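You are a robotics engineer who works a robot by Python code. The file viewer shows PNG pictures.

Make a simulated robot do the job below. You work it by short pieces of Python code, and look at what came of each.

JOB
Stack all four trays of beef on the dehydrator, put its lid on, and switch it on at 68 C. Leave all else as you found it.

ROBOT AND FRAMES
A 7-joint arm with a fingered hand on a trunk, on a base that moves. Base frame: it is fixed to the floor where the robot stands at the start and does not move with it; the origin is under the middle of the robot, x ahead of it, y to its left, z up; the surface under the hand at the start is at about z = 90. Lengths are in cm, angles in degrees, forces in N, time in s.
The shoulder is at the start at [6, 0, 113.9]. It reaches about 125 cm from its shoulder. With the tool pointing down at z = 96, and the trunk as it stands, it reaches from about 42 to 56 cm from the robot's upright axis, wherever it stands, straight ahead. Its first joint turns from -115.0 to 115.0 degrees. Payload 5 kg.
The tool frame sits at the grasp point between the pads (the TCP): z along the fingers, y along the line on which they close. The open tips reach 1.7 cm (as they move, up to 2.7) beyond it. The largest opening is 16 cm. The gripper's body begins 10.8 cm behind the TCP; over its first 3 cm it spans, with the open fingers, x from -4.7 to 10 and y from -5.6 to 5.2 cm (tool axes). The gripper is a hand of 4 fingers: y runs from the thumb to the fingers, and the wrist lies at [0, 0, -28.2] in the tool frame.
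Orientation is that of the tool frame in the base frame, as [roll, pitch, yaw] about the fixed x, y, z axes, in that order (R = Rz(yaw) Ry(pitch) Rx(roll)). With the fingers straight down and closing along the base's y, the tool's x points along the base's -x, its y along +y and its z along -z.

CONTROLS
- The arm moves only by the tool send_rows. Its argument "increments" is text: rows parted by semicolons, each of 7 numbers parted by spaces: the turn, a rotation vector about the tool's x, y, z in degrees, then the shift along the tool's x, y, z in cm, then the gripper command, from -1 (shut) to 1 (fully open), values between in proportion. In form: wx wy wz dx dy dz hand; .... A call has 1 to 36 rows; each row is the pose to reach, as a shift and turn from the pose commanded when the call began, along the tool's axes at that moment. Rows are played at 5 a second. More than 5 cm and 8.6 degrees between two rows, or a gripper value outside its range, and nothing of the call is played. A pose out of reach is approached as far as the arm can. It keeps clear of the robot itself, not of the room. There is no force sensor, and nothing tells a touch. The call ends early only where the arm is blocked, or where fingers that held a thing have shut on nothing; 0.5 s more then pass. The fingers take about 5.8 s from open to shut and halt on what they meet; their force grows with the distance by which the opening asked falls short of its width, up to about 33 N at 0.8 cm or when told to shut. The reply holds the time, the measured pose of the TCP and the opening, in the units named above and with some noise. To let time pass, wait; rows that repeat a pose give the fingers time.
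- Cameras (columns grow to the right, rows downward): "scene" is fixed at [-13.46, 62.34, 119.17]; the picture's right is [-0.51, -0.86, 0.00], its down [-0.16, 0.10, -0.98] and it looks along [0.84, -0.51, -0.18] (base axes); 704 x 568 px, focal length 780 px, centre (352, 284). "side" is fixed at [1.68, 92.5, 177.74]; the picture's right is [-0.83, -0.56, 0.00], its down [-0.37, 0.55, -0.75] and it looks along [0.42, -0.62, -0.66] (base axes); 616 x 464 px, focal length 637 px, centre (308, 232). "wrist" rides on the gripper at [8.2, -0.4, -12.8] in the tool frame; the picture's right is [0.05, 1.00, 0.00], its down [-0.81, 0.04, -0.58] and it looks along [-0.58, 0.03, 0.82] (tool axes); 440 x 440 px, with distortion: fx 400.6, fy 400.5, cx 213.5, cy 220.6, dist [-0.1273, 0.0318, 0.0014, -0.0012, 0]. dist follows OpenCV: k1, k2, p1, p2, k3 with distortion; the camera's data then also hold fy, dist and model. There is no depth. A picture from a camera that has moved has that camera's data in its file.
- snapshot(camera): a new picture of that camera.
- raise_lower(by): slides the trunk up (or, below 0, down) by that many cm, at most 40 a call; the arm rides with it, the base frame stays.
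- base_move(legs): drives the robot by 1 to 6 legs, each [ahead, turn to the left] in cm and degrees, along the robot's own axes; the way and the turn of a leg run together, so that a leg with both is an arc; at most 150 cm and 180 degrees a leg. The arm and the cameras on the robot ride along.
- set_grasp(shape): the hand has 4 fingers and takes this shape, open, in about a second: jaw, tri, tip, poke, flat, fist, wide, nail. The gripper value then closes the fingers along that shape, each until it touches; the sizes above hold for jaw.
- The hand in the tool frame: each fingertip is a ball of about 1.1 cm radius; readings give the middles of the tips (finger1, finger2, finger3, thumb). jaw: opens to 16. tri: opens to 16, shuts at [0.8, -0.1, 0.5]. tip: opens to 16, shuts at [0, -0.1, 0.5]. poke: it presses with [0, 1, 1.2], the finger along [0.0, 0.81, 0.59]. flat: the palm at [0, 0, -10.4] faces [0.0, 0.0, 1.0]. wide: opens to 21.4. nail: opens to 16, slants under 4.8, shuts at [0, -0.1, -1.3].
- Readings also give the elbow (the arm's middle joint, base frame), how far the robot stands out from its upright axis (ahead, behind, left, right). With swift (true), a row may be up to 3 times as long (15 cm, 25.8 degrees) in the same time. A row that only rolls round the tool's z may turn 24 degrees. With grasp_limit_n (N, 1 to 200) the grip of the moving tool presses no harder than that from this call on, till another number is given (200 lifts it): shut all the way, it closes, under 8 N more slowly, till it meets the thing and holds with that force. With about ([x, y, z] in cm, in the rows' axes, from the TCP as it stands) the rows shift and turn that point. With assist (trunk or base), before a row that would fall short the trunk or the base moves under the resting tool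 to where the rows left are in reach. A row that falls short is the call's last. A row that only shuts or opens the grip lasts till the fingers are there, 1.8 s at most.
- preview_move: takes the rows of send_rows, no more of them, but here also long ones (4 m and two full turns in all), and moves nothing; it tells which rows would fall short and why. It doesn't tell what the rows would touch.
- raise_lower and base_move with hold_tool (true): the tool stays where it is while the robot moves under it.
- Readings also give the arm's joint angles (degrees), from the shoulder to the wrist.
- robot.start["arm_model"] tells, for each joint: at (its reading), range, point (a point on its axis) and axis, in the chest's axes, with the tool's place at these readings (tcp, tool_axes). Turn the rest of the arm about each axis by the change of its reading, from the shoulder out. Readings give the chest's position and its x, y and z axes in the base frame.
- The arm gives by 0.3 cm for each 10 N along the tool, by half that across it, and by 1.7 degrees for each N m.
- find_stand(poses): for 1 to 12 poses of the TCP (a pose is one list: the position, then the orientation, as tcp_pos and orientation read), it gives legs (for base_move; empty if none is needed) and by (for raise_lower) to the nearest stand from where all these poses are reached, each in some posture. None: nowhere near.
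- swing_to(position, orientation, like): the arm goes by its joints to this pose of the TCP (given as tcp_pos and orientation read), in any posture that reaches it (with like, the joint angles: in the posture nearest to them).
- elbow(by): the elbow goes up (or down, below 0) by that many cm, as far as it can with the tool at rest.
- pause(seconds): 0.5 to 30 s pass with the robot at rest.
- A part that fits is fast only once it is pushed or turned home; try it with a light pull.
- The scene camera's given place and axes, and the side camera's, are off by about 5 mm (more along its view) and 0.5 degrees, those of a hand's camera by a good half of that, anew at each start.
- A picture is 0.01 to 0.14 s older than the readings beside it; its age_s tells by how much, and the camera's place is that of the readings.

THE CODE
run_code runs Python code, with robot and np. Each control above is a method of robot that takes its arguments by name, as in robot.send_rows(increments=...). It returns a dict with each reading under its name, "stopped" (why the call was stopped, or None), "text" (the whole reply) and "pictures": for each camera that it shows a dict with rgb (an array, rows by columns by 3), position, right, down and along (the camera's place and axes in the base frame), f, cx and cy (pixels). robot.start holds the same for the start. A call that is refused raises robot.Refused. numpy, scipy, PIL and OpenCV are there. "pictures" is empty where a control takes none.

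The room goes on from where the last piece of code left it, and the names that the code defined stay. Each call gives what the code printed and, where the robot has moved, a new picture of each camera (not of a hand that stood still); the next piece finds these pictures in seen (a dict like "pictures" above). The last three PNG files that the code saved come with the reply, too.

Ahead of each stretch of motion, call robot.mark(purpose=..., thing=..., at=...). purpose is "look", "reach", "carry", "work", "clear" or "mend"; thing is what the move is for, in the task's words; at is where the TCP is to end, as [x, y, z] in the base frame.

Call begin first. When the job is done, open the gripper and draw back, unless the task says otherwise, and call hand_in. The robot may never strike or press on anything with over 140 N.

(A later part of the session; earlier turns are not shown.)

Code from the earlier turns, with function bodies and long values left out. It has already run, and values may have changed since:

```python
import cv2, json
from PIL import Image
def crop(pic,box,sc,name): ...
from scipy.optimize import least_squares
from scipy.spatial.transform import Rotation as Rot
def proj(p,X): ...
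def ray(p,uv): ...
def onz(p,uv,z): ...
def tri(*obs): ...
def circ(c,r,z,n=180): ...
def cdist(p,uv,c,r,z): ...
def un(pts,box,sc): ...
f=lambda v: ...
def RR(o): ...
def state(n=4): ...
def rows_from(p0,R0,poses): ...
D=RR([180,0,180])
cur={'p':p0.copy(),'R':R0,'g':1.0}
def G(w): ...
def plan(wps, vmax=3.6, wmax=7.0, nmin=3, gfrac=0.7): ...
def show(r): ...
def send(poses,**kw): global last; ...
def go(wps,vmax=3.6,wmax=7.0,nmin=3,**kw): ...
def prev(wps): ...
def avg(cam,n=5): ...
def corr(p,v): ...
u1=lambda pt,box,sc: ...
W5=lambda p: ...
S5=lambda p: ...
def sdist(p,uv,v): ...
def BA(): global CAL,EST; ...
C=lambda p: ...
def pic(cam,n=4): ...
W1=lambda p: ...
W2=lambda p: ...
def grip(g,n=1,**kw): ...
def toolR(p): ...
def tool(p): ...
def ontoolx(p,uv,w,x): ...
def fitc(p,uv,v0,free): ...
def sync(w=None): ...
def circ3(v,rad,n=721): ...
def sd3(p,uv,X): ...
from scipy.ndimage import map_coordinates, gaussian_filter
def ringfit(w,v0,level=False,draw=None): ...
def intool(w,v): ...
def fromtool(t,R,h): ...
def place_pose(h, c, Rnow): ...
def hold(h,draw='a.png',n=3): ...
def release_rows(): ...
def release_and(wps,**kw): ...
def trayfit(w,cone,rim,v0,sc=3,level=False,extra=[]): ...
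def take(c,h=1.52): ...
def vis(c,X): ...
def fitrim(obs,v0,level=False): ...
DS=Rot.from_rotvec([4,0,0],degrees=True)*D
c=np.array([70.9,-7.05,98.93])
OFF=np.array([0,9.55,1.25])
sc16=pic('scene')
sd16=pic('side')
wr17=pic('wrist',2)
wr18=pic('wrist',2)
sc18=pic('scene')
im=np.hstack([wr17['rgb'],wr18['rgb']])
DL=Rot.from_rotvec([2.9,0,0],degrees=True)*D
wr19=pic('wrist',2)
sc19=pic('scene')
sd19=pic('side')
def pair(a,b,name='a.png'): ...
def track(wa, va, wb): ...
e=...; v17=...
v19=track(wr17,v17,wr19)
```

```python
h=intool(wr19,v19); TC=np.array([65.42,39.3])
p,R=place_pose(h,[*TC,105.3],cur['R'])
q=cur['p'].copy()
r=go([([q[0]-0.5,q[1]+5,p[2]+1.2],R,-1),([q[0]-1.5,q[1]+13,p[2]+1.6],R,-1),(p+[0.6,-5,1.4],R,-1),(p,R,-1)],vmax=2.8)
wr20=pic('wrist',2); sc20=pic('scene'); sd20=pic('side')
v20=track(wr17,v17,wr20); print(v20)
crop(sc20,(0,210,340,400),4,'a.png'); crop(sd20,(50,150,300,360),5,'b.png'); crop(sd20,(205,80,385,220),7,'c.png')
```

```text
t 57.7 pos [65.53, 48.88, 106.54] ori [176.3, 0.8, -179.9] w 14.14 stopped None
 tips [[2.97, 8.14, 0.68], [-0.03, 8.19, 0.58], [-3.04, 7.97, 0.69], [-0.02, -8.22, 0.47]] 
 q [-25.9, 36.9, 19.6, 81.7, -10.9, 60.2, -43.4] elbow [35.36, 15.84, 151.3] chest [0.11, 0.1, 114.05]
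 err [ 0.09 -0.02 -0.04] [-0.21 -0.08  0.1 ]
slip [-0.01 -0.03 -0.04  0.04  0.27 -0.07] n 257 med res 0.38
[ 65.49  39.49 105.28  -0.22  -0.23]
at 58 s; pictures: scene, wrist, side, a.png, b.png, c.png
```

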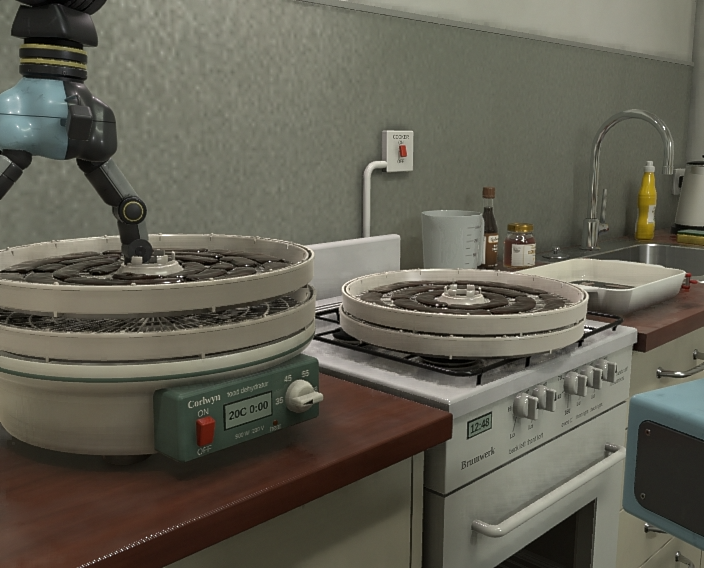

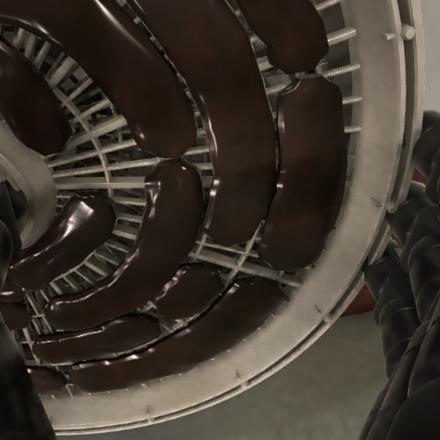

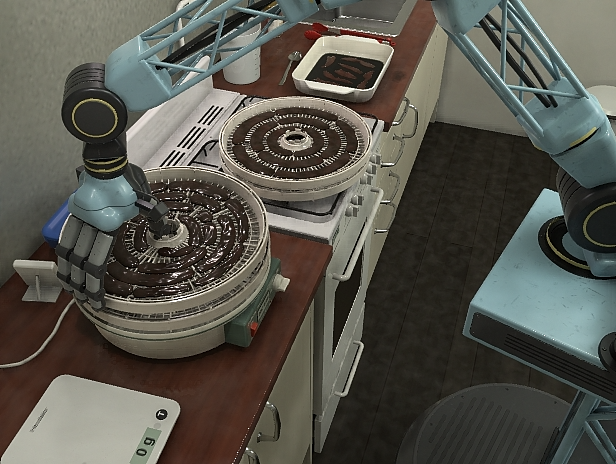

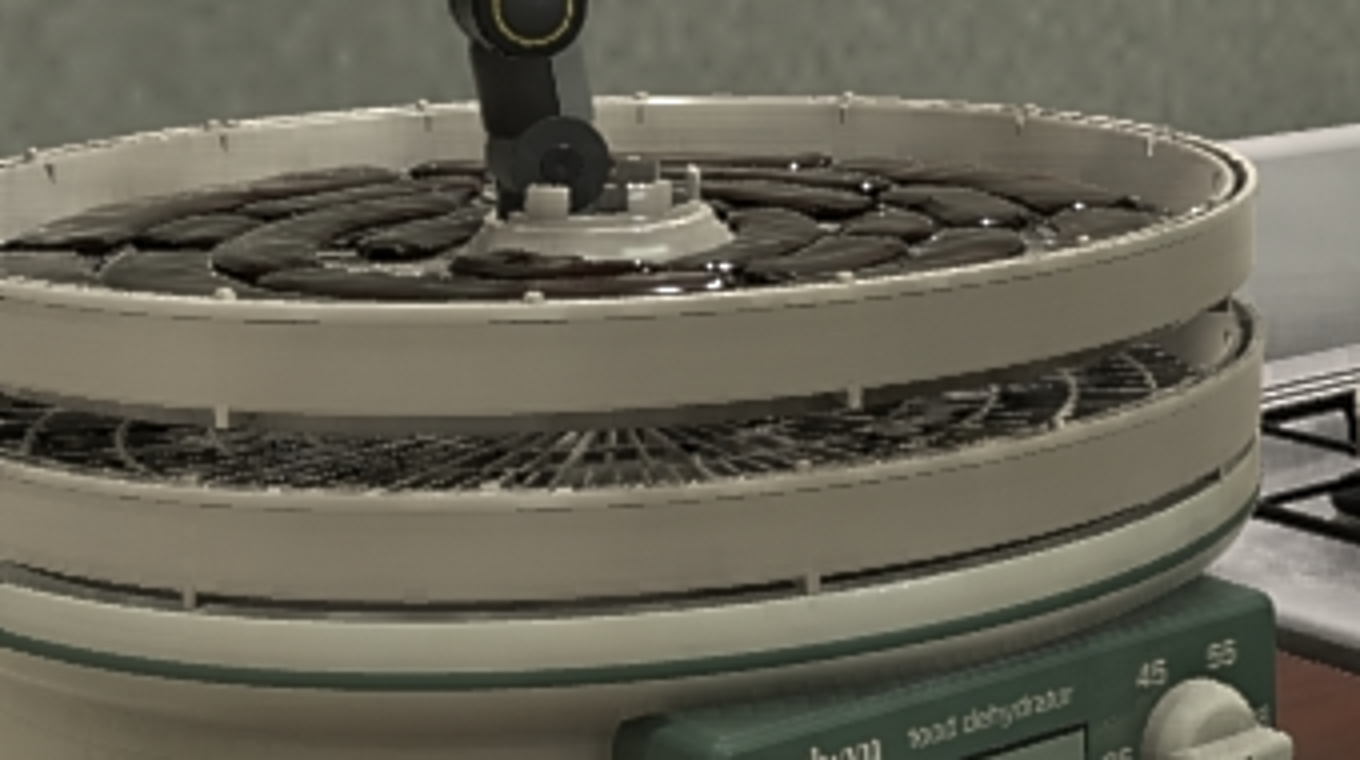

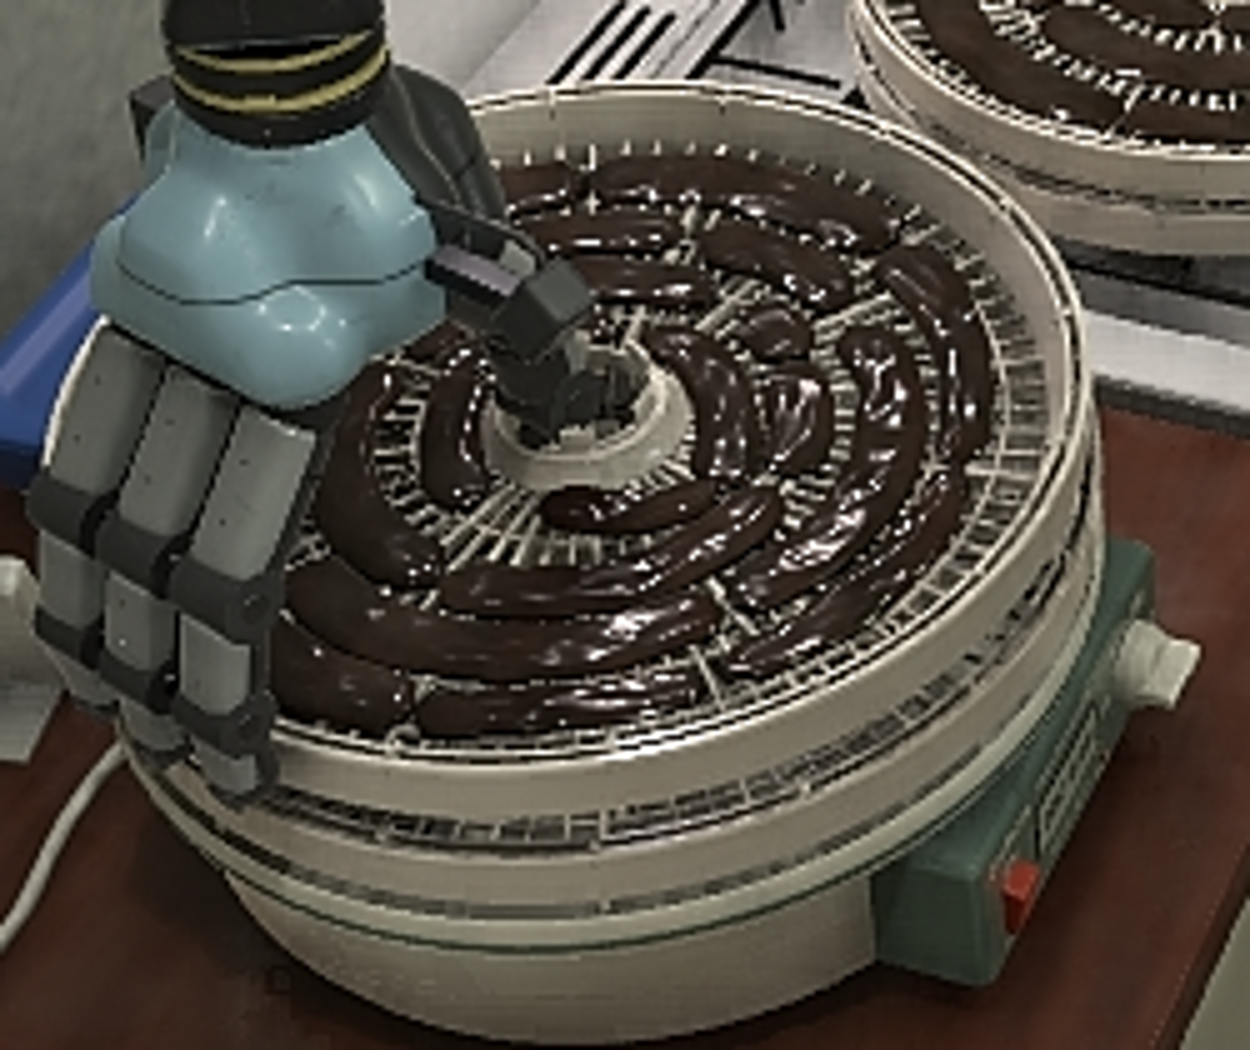

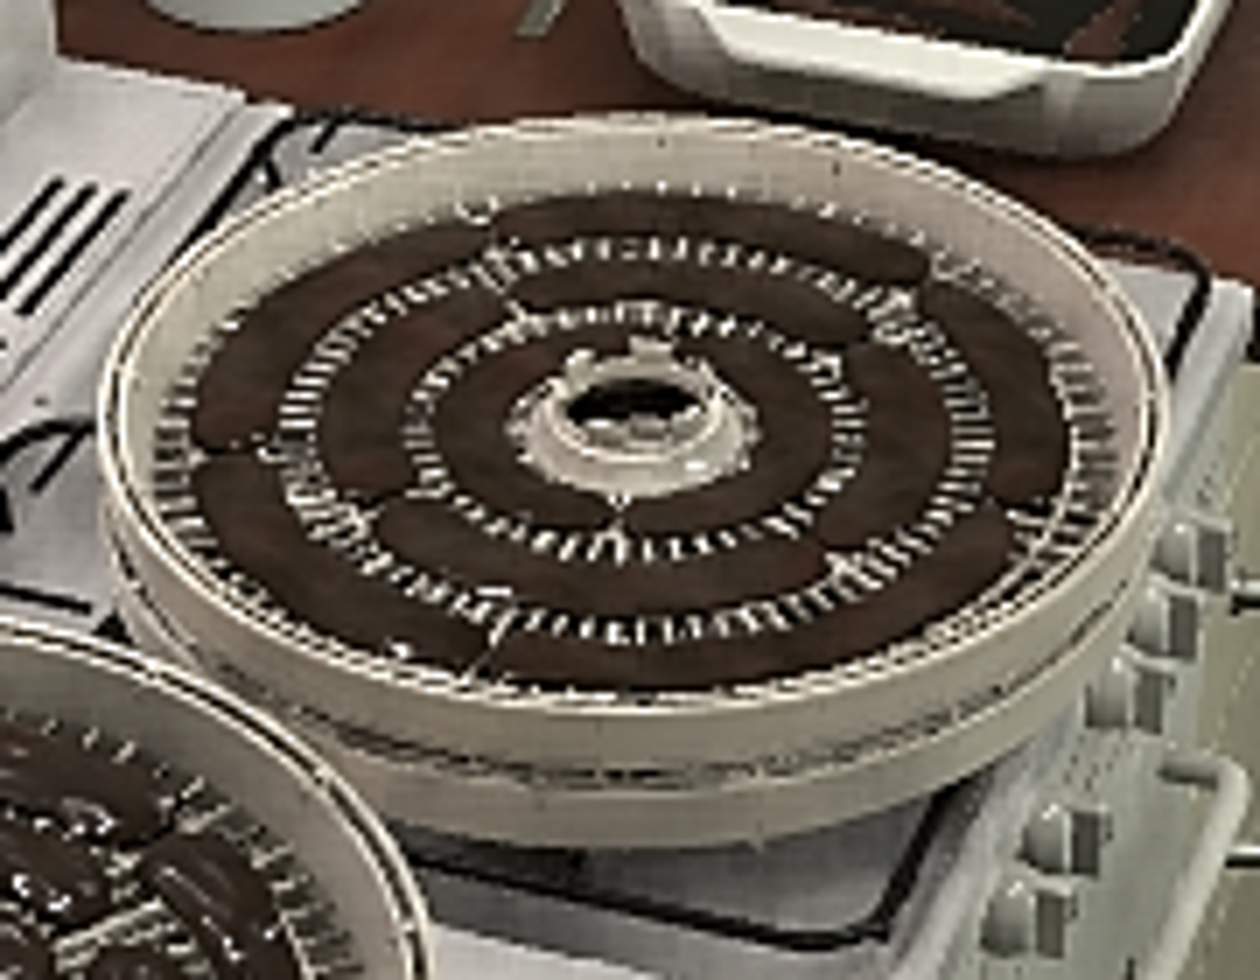

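```python
r=go([(cur['p']+[-0.07,-0.1,-1.48],Rot.from_rotvec([0.2,0.2,0],degrees=True)*cur['R'],-1)],vmax=0.8)
wr21=pic('wrist',2); sc21=pic('scene'); sd21=pic('side')
v21=track(wr17,v17,wr21); print(v21)
crop(sc21,(0,210,340,400),4,'a.png'); crop(sc21,(320,250,610,370),5,'b.png')
od=(sd20,un([(98,430),(1172,420),(650,113),(620,715),(300,180),(1000,190),(250,630),(1000,630)],(205,80),7))
print(fitc(*od,[71,-6.5,17.05,98.25],[0,1]))
```

```text
t 59.0 pos [65.4, 48.82, 105.22] ori [176.2, 0.5, -179.8] w 14.14 stopped None
 tips [[2.98, 8.0, 0.68], [-0.03, 8.19, 0.58], [-3.04, 7.97, 0.69], [-0.02, -8.22, 0.47]] 
 q [-25.7, 37.5, 19.6, 82.6, -10.8, 58.9, -43.5] elbow [35.99, 15.82, 151.21] chest [0.1, 0.1, 114.05]
 err [0.03 0.02 0.12] [-0.31  0.02  0.21]
slip [-0.01 -0.03 -0.02  0.    0.24 -0.05] n 257 med res 0.3
[ 65.35  39.12 103.98  -0.24   0.04]
(array([71.07, -6.6 , 17.05, 98.25]), np.float64(0.21058415764432722))
at 59 s; pictures: scene, wrist, side, a.png, b.png
```

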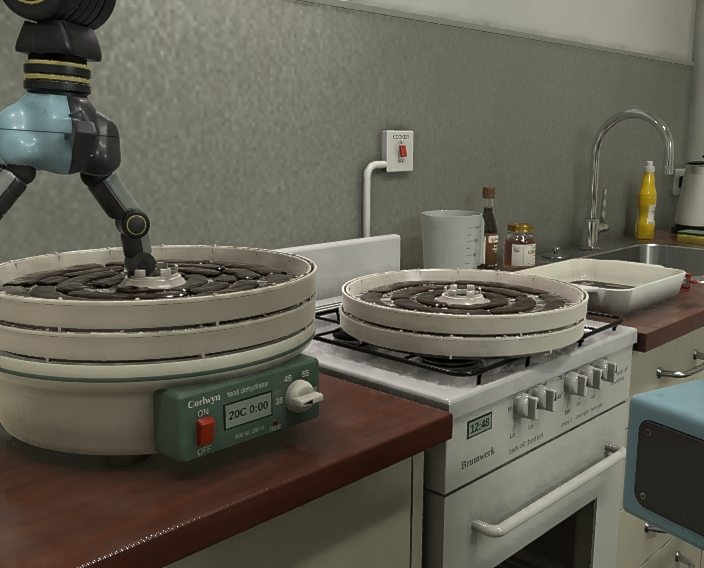

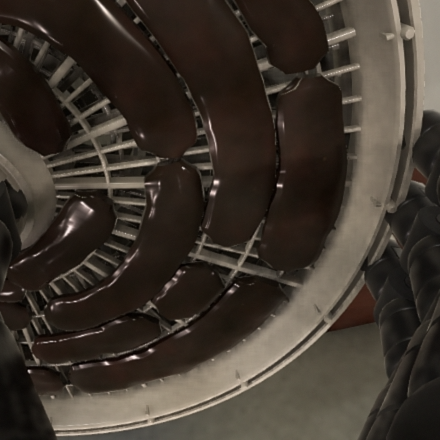

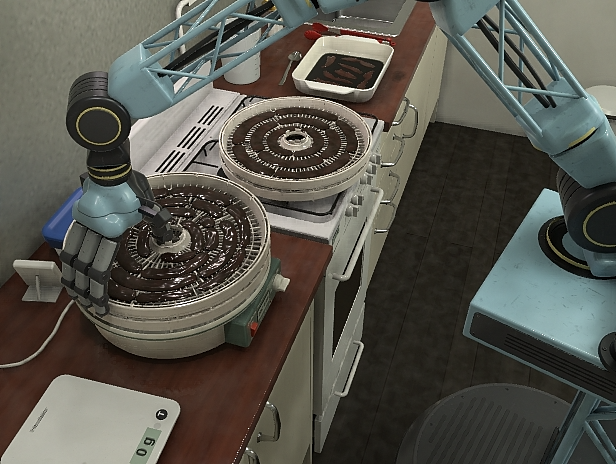

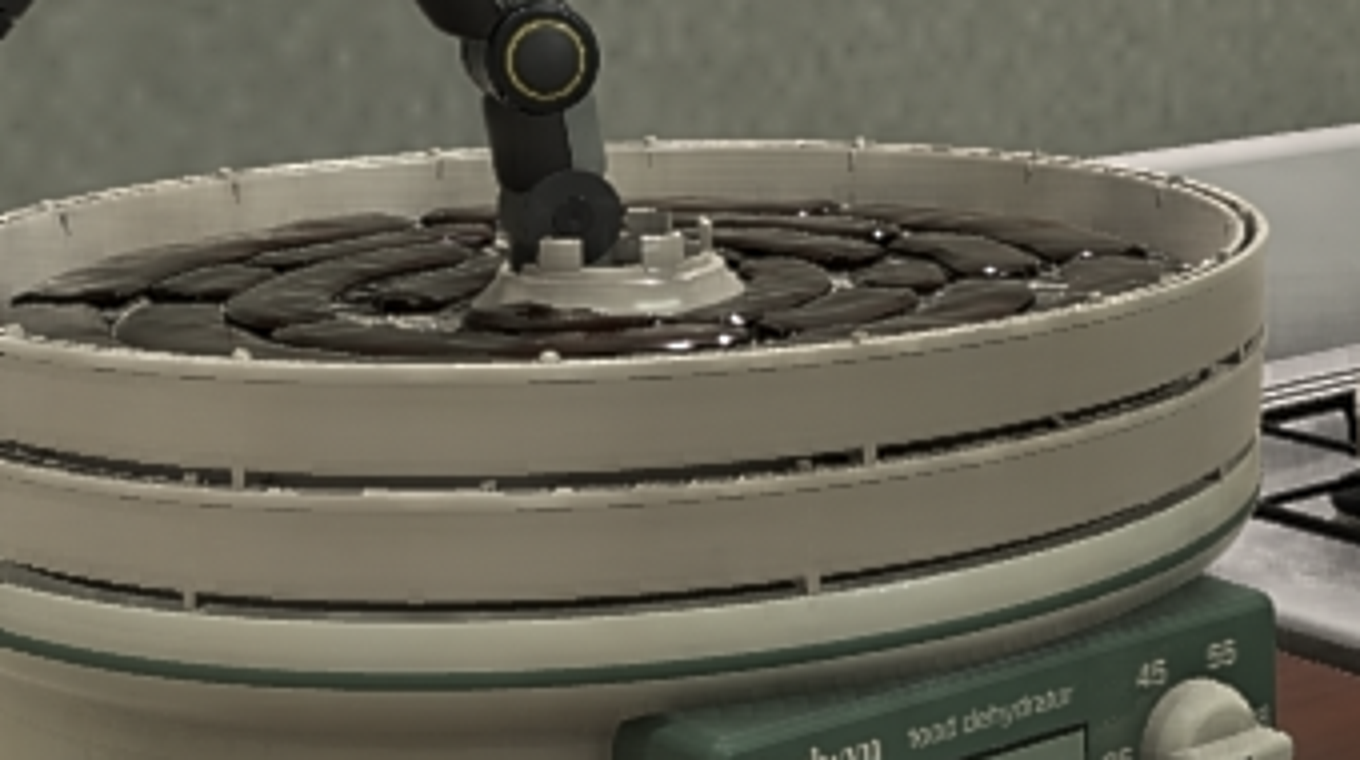

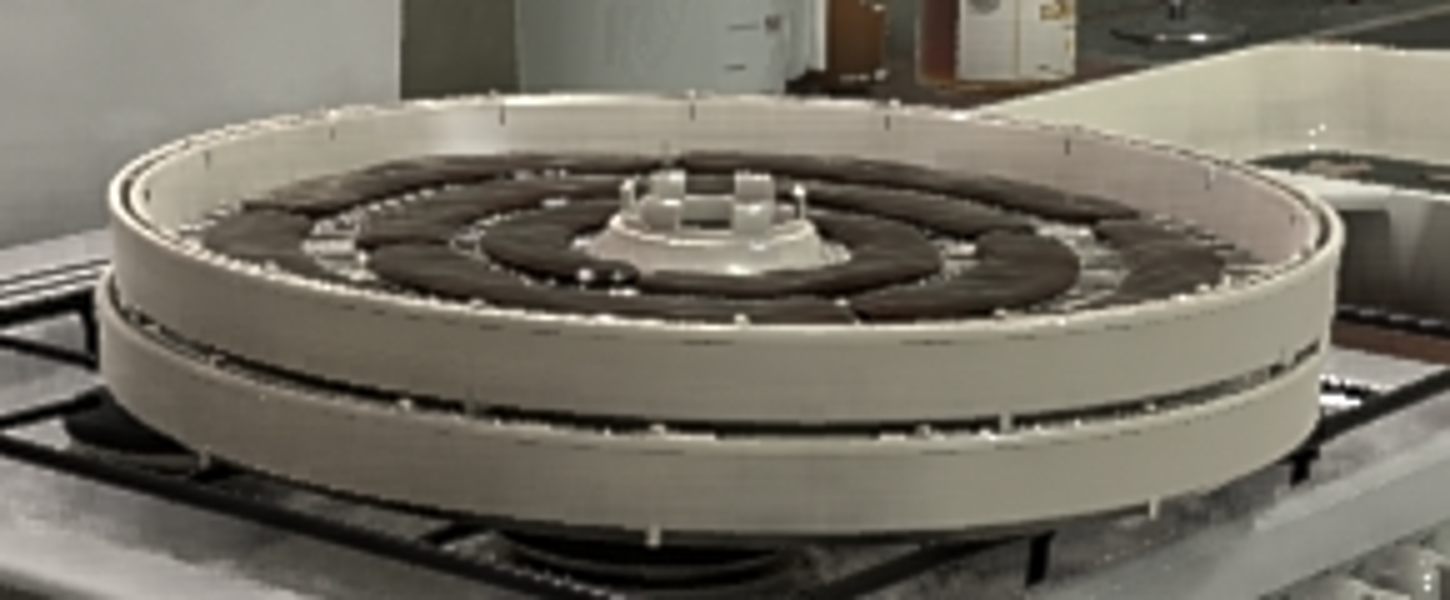

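```python
os_=(sc21,un([(107,200),(1345,235),(700,94),(780,328),(300,118),(1100,125),(400,298),(1150,308)],(320,250),5))
print(fitrim([os_,od],[71,-6.5,98.2,0,0],True))
def letgo_and(wps,**kw):
    p,R=cur['p'].copy(),cur['R']
    rows=[(p,R,1.0)]; keep=dict(cur); cur.update(g=1.0); rest=plan(wps,**kw); cur.update(keep); return send(rows+rest)
c=np.array([71.0,-6.62,96.22]); q=cur['p'].copy()
robot.mark(purpose='clear',thing='second tray of beef',at=list(q+[0,0,5]))
r=grip(1.0,1)
robot.mark(purpose='reach',thing='third tray of beef',at=list(c+OFF))
r=go([(q+[0,0,4.2],cur['R'],1),(q+[0.5,-5,6.3],DS,1),([70.2,10,110.5],DS,1),(c+OFF+[0,0.3,8],DS,1),(c+OFF+[0,0,4.2],DS,1)],vmax=4.0)
wr22=pic('wrist',3); sc22=pic('scene'); sd22=pic('side')
crop(wr22,(0,0,440,440),3,'a.png'); crop(sc22,(0,200,620,400),2,'b.png')
```

```text
(array([70.94, -6.53, 98.34,  0.  ,  0.  ]), np.float64(0.5362024332726621))
t 60.3 pos [65.38, 48.75, 105.15] ori [175.8, 0.8, -179.8] w 16.01 stopped None
 tips [[2.97, 8.96, 0.66], [0.1, 9.08, 0.66], [-2.94, 8.98, 0.7], [-0.03, -9.58, 0.31]] 
 q [-25.5, 37.3, 19.7, 83.2, -10.8, 58.2, -43.5] elbow [35.62, 15.85, 151.55] chest [0.08, 0.09, 114.05]
 err [ 0.01 -0.05  0.05] [ 0.09 -0.28  0.21]
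t 64.3 pos [70.99, 2.84, 101.7] ori [176.2, 0.1, 180.0] w 15.97 stopped None
 tips [[2.97, 8.96, 0.66], [0.1, 9.08, 0.66], [-2.94, 8.98, 0.7], [0.01, -9.33, 0.36]] 
 q [10.7, 28.3, 15.0, 102.5, -4.1, 49.8, -84.8] elbow [32.98, -4.04, 155.81] chest [0.07, 0.07, 114.02]
 err [-0.01 -0.09  0.03] [-0.2 -0.1 -0. ]
at 64 s; pictures: scene, wrist, side, a.png, b.png
```

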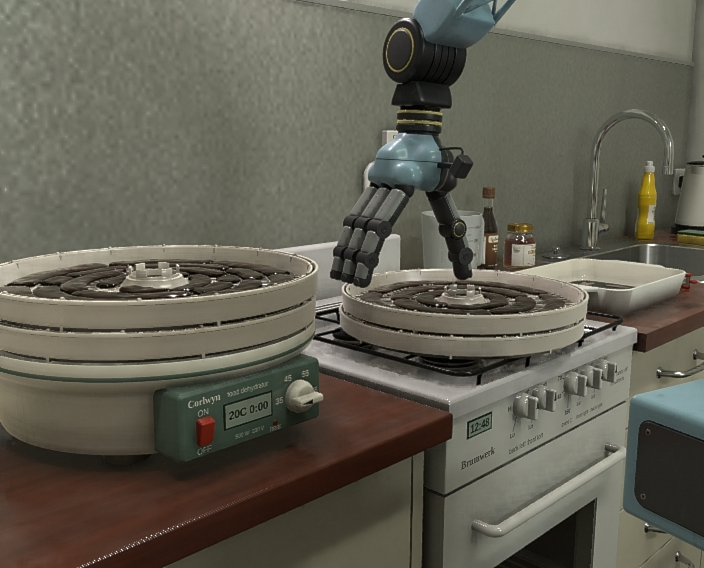

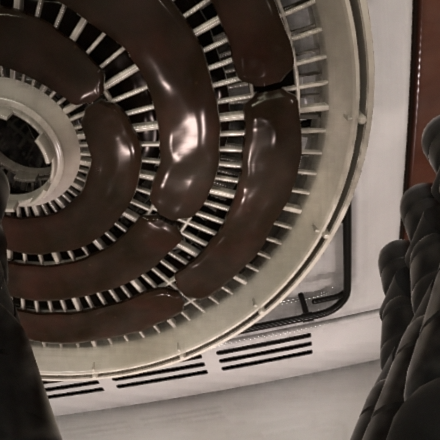

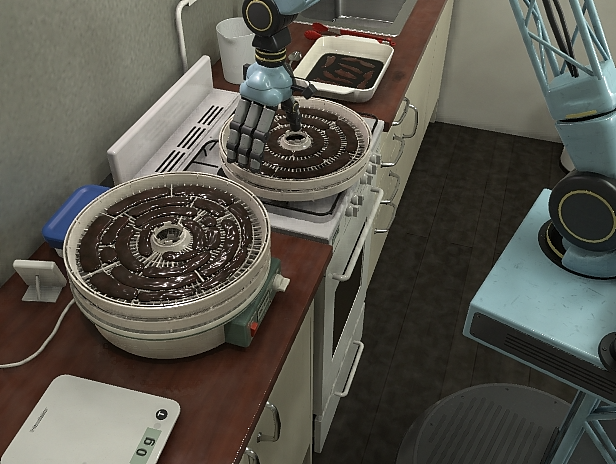

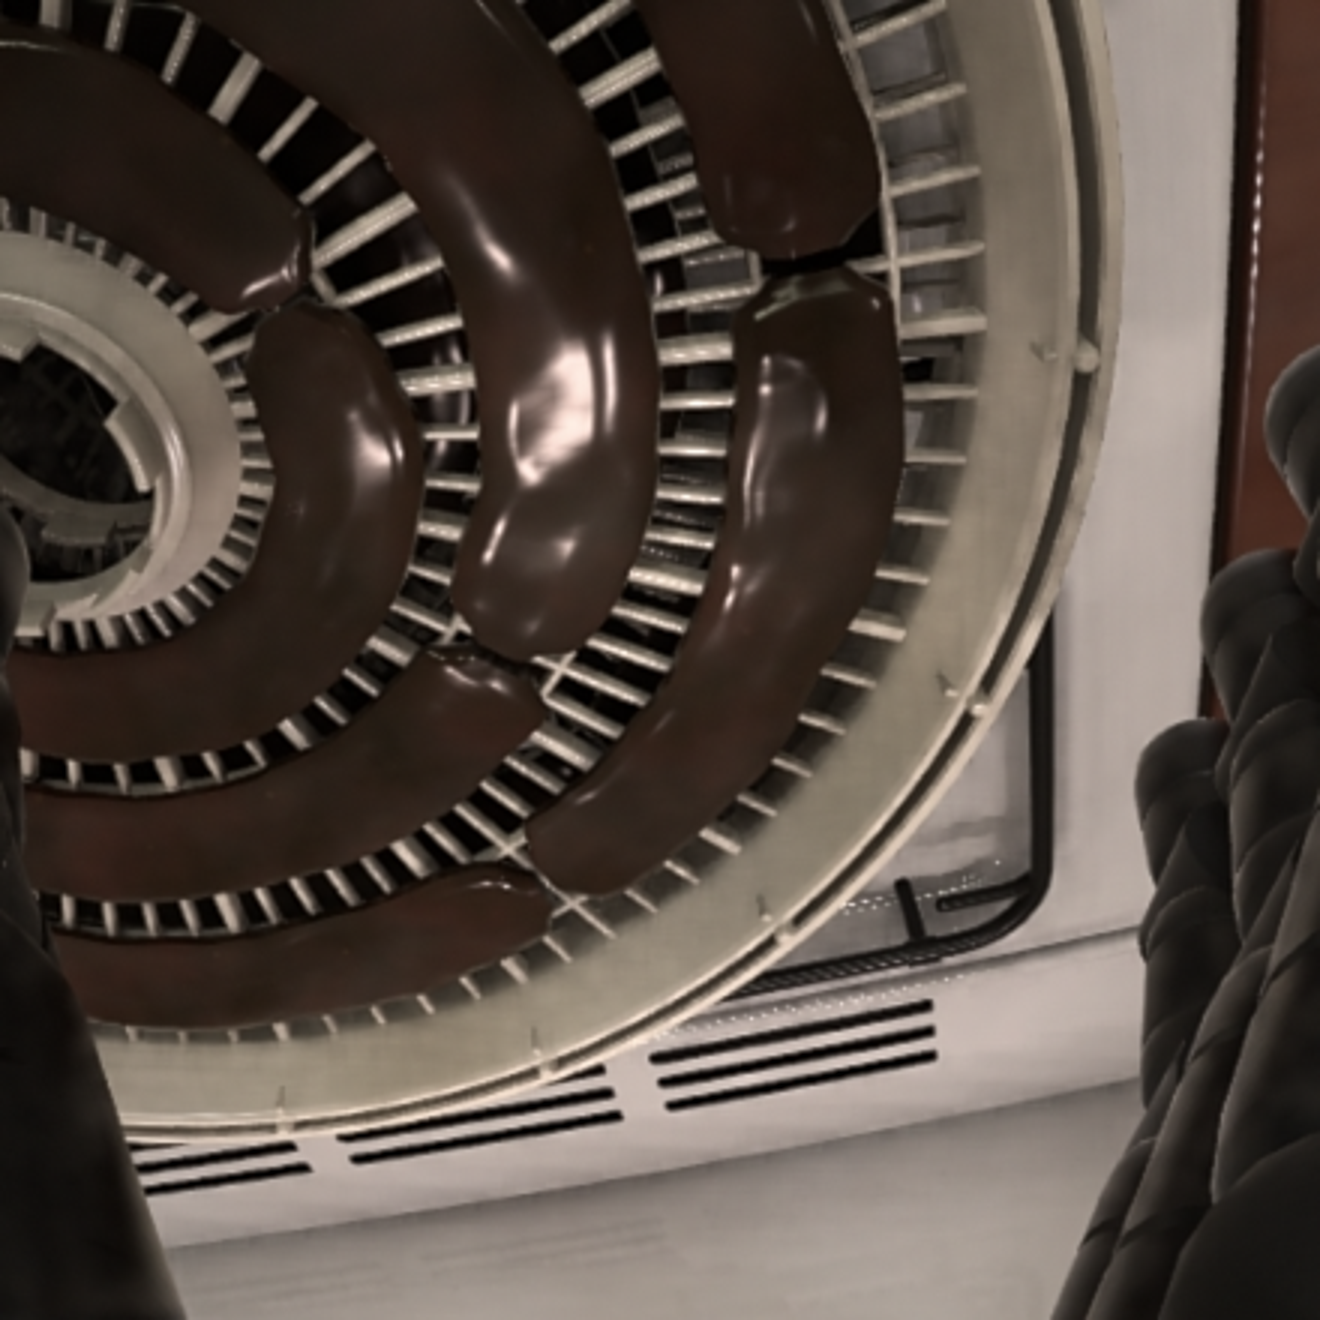

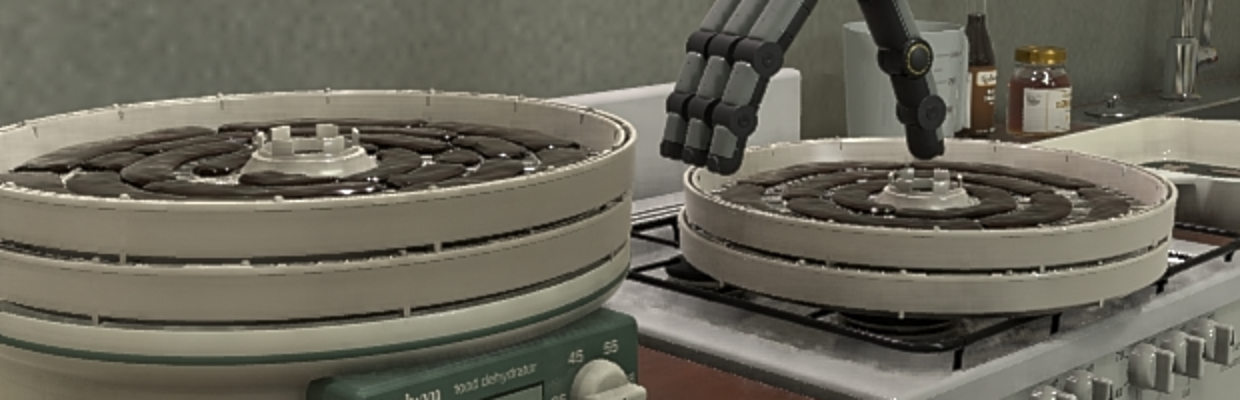

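```python
v22,e=trayfit(wr22,[(10,232),(130,280),(215,372),(241,470),(215,555),(140,607),(50,622)],[(1122,200),(1110,420),(1055,600),(960,755),(820,925),(640,1046),(400,1124),(135,1141)],[71,-6.6,96.25,0,0],level=True); print(v22,e,tool(wr22)[0])
crop(sc22,(0,210,340,400),4,'a.png'); crop(sd22,(50,150,300,360),5,'b.png')
```

```text
[71.19 -6.79 96.26  0.    0.  ] 0.9971685563369735 [ 71.01   2.75 101.74]
at 64 s; pictures: a.png, b.png
```

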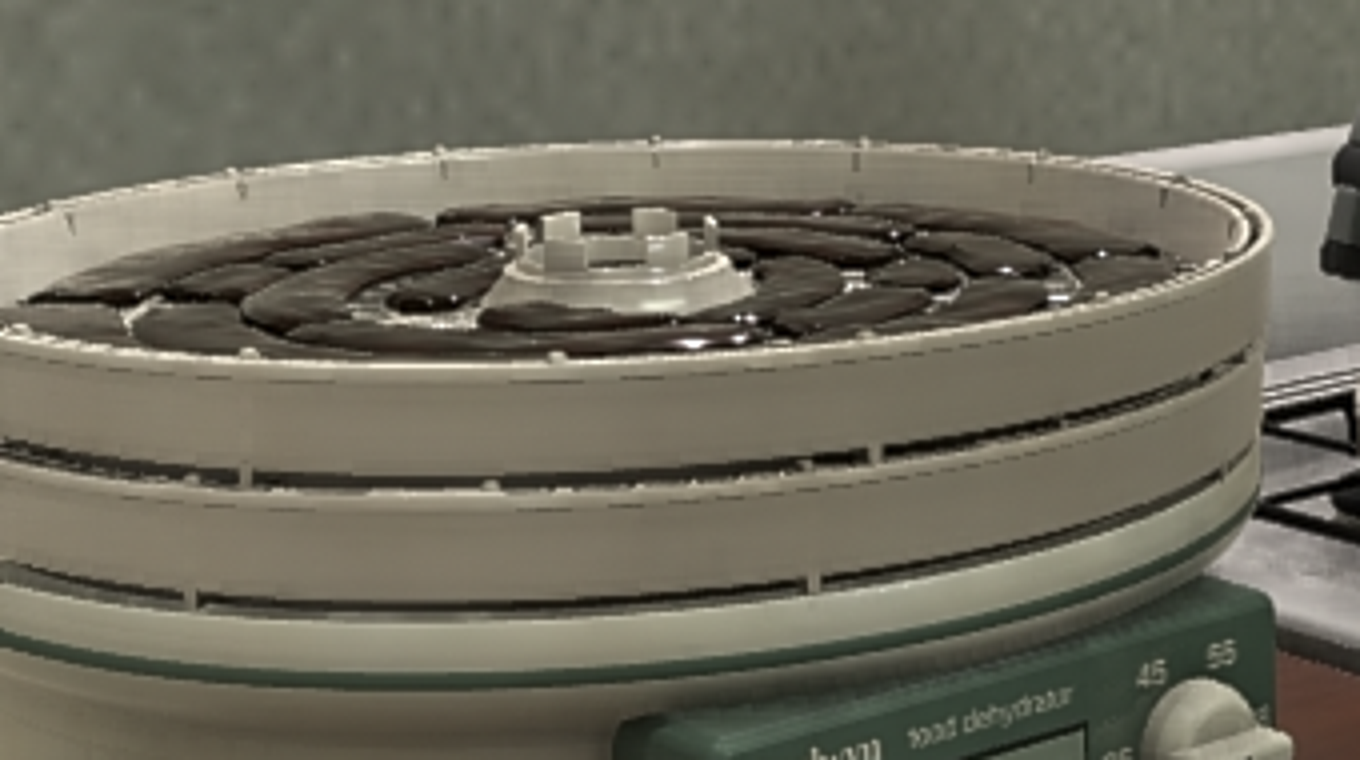

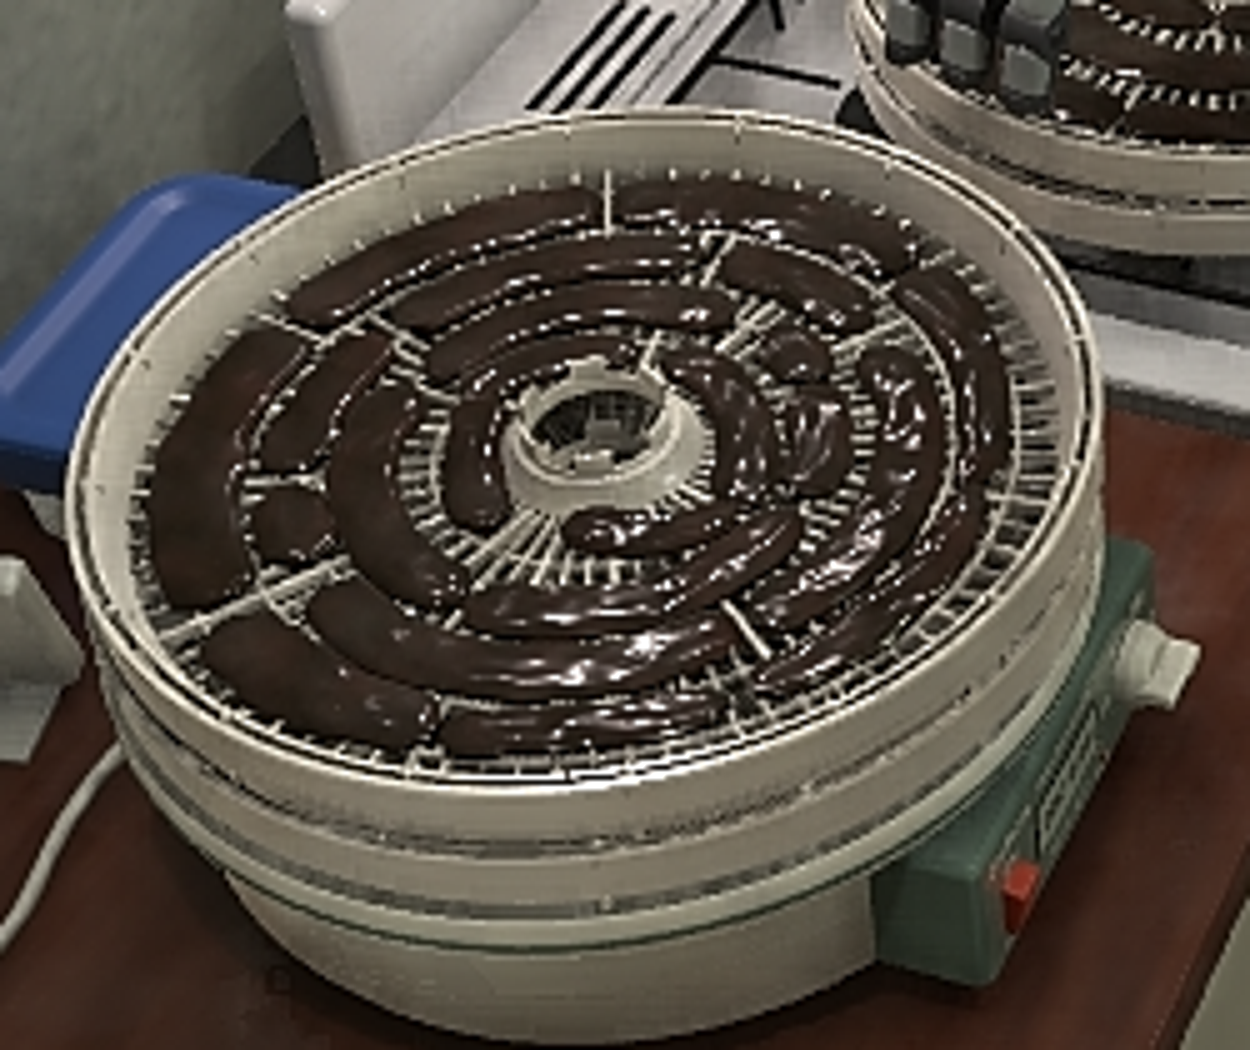

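```python
print(fitrim([(sc22,un([(1275,228),(400,366),(800,345),(1100,298),(0,335),(750,140),(200,180),(1100,160)],(0,210),4)),(sd22,un([(66,520),(1106,400),(520,793),(300,190),(900,145),(200,718),(900,692),(140,325),(1040,252),(650,107)],(50,150),5))],[65,39,105.7,0,0]))
r=go([(cur['p']+[0.12,0,-4.22],DS,1)],vmax=1.8)
r=grip(-1,2)
wrA=pic('wrist',2); tA=tool(wrA)[0]
robot.mark(purpose='carry',thing='third tray of beef',at=[65.4,48.8,107.9])
r=go([(cur['p']+[0,0,2.5],DS,-1)],vmax=0.9)
wr23=pic('wrist',2); sc23=pic('scene')
pair(wrA,wr23); crop(sc23,(270,170,610,380),4,'b.png')
vA=np.r_[tA-[0,9.55,1.2],0,0]; print(track(wrA,vA,wr23))
```

```text
(array([ 65.34,  39.01, 105.94,  -0.25,   0.31]), np.float64(0.7773526159627319))
t 65.7 pos [71.26, 2.98, 97.45] ori [176.2, 0.0, 180.0] w 15.97 stopped None
 tips [[2.97, 8.96, 0.66], [0.1, 9.08, 0.66], [-2.94, 8.98, 0.7], [0.01, -9.33, 0.36]] 
 q [10.3, 31.4, 14.5, 103.8, -5.1, 45.6, -84.3] elbow [35.07, -4.05, 154.33] chest [0.09, 0.07, 114.02]
 err [0.14 0.05 0.  ] [-0.2 -0.  -0. ]
t 67.5 pos [71.16, 2.81, 97.47] ori [176.5, 0.1, 180.0] w 14.37 stopped None
 tips [[2.99, 8.13, 0.69], [-0.08, 8.3, 0.71], [-3.0, 8.04, 0.74], [0.05, -8.13, 0.65]] 
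 q [10.0, 31.3, 14.3, 103.8, -5.3, 45.6, -83.9] elbow [35.1, -4.09, 154.42] chest [0.07, 0.08, 114.02]
 err [ 0.04 -0.12  0.02] [-0.5 -0.1 -0. ]
t 69.3 pos [71.24, 2.99, 99.86] ori [175.8, 0.0, 180.0] w 14.32 stopped None
 tips [[2.99, 8.13, 0.69], [-0.05, 8.23, 0.65], [-3.0, 8.04, 0.74], [0.05, -8.13, 0.65]] 
 q [10.8, 29.7, 15.1, 102.9, -4.3, 48.2, -84.7] elbow [34.39, -4.1, 155.39] chest [0.09, 0.07, 114.02]
 err [ 0.12  0.06 -0.09] [ 0.2 -0.  -0. ]
slip [ 0.    0.   -0.06  0.24 -0.27 -0.  ] n 260 med res 0.12
[71.26 -6.54 98.69  0.76 -0.16]
at 69 s; pictures: scene, wrist, side, a.png, b.png
```

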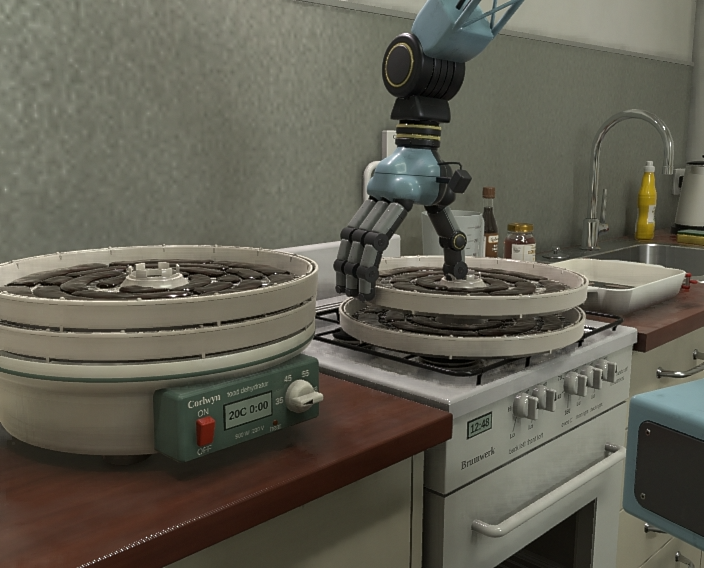

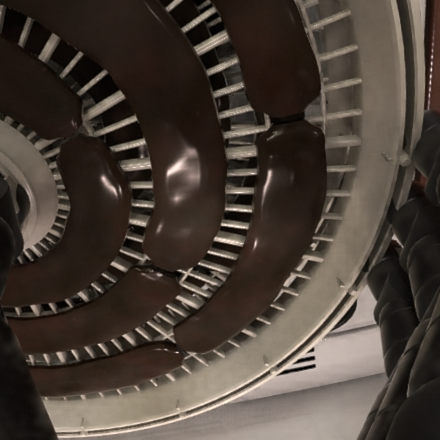

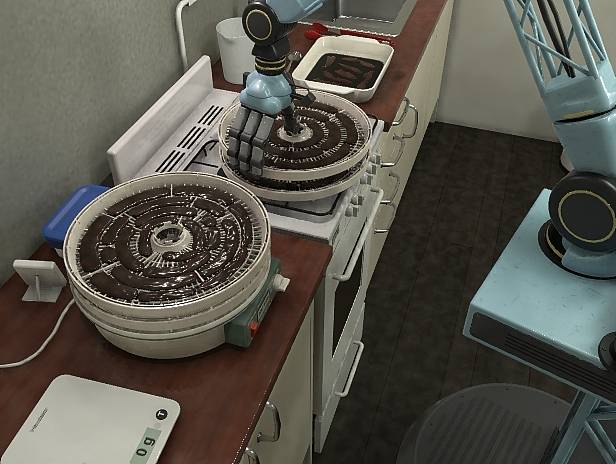

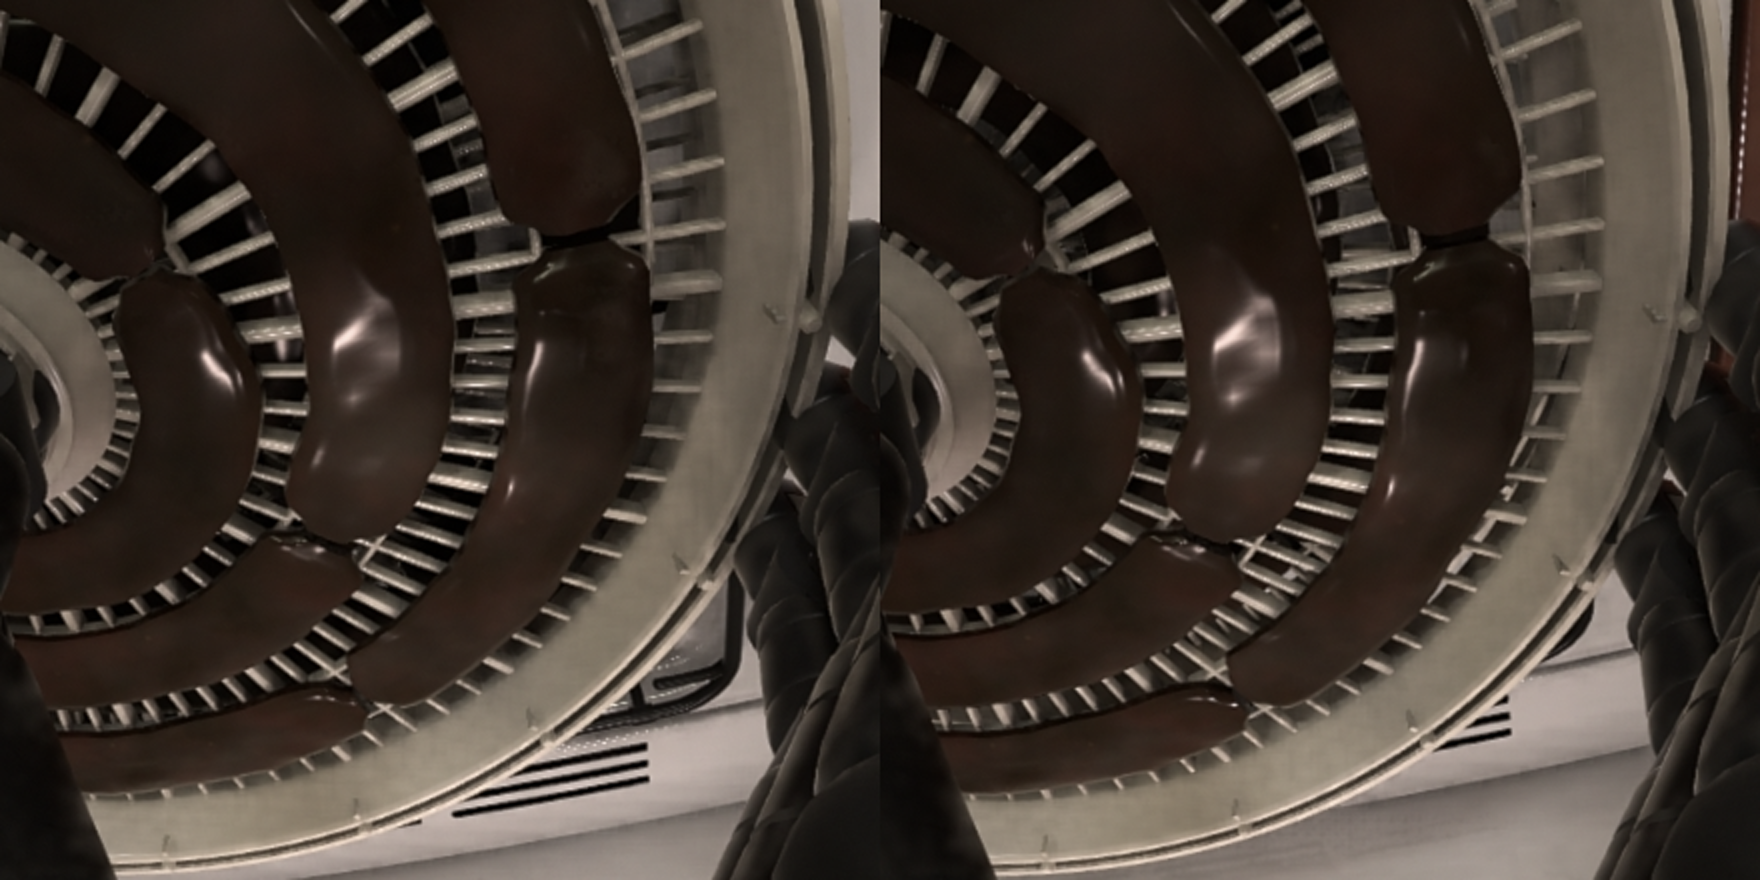

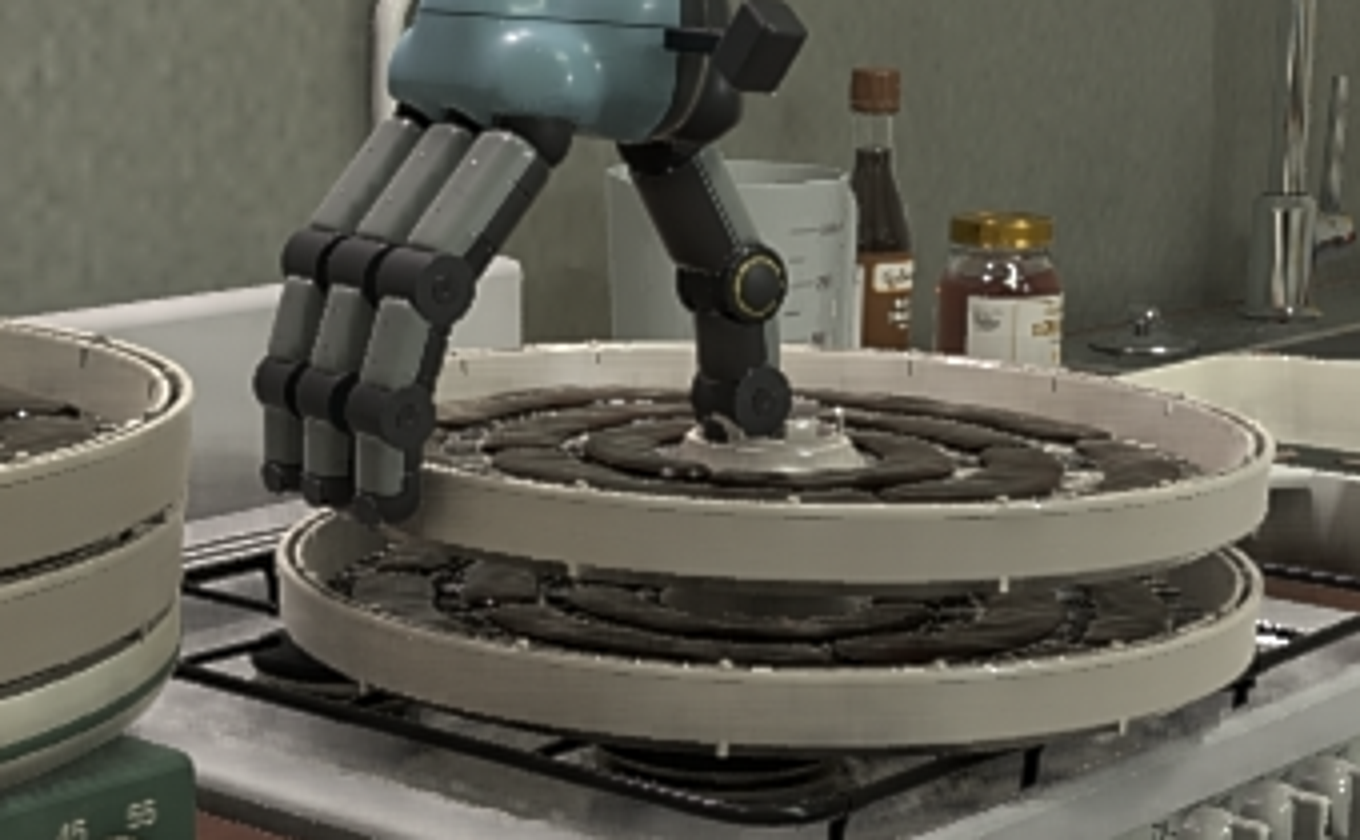

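```python
v23=track(wrA,vA,wr23); h=intool(wr23,v23); TC=np.array([65.38,39.22])
def carry(h,zh):
    p,R=place_pose(h,[*TC,zh],cur['R']); q=cur['p'].copy()
    return go([([q[0]-0.2,q[1]+1.5,p[2]-2.5],R,-1),([q[0]-0.6,q[1]+5,p[2]+0.8],R,-1),([q[0]-1.5,q[1]+12,p[2]+1.6],R,-1),(p+[0.6,-5,1.4],R,-1),(p,R,-1)],vmax=2.9)
r=carry(h,108.1)
wr24=pic('wrist',2); sc24=pic('scene'); sd24=pic('side')
v24=track(wrA,vA,wr24); print(v24)
crop(sc24,(0,190,340,380),4,'a.png'); crop(sd24,(50,140,300,350),5,'b.png'); crop(sd24,(205,85,385,225),7,'c.png')
```

```text
slip [ 0.    0.   -0.06  0.24 -0.27 -0.  ] n 260 med res 0.12
t 74.6 pos [65.46, 48.91, 109.39] ori [176.5, -0.1, 179.9] w 14.16 stopped None
 tips [[2.97, 7.98, 0.73], [-0.05, 8.23, 0.65], [-3.0, 8.04, 0.74], [0.0, -8.19, 0.54]] 
 q [-26.0, 36.1, 19.5, 79.5, -9.7, 64.1, -44.1] elbow [35.03, 15.39, 152.1] chest [0.1, 0.1, 114.06]
 err [0.1  0.14 0.07] [ 0.14 -0.01 -0.1 ]
slip [-0.   -0.07  0.02 -0.01 -0.07 -0.03] n 260 med res 0.27
[ 65.26  39.33 108.19  -0.02   0.13]
at 75 s; pictures: scene, wrist, side, a.png, b.png, c.png
```

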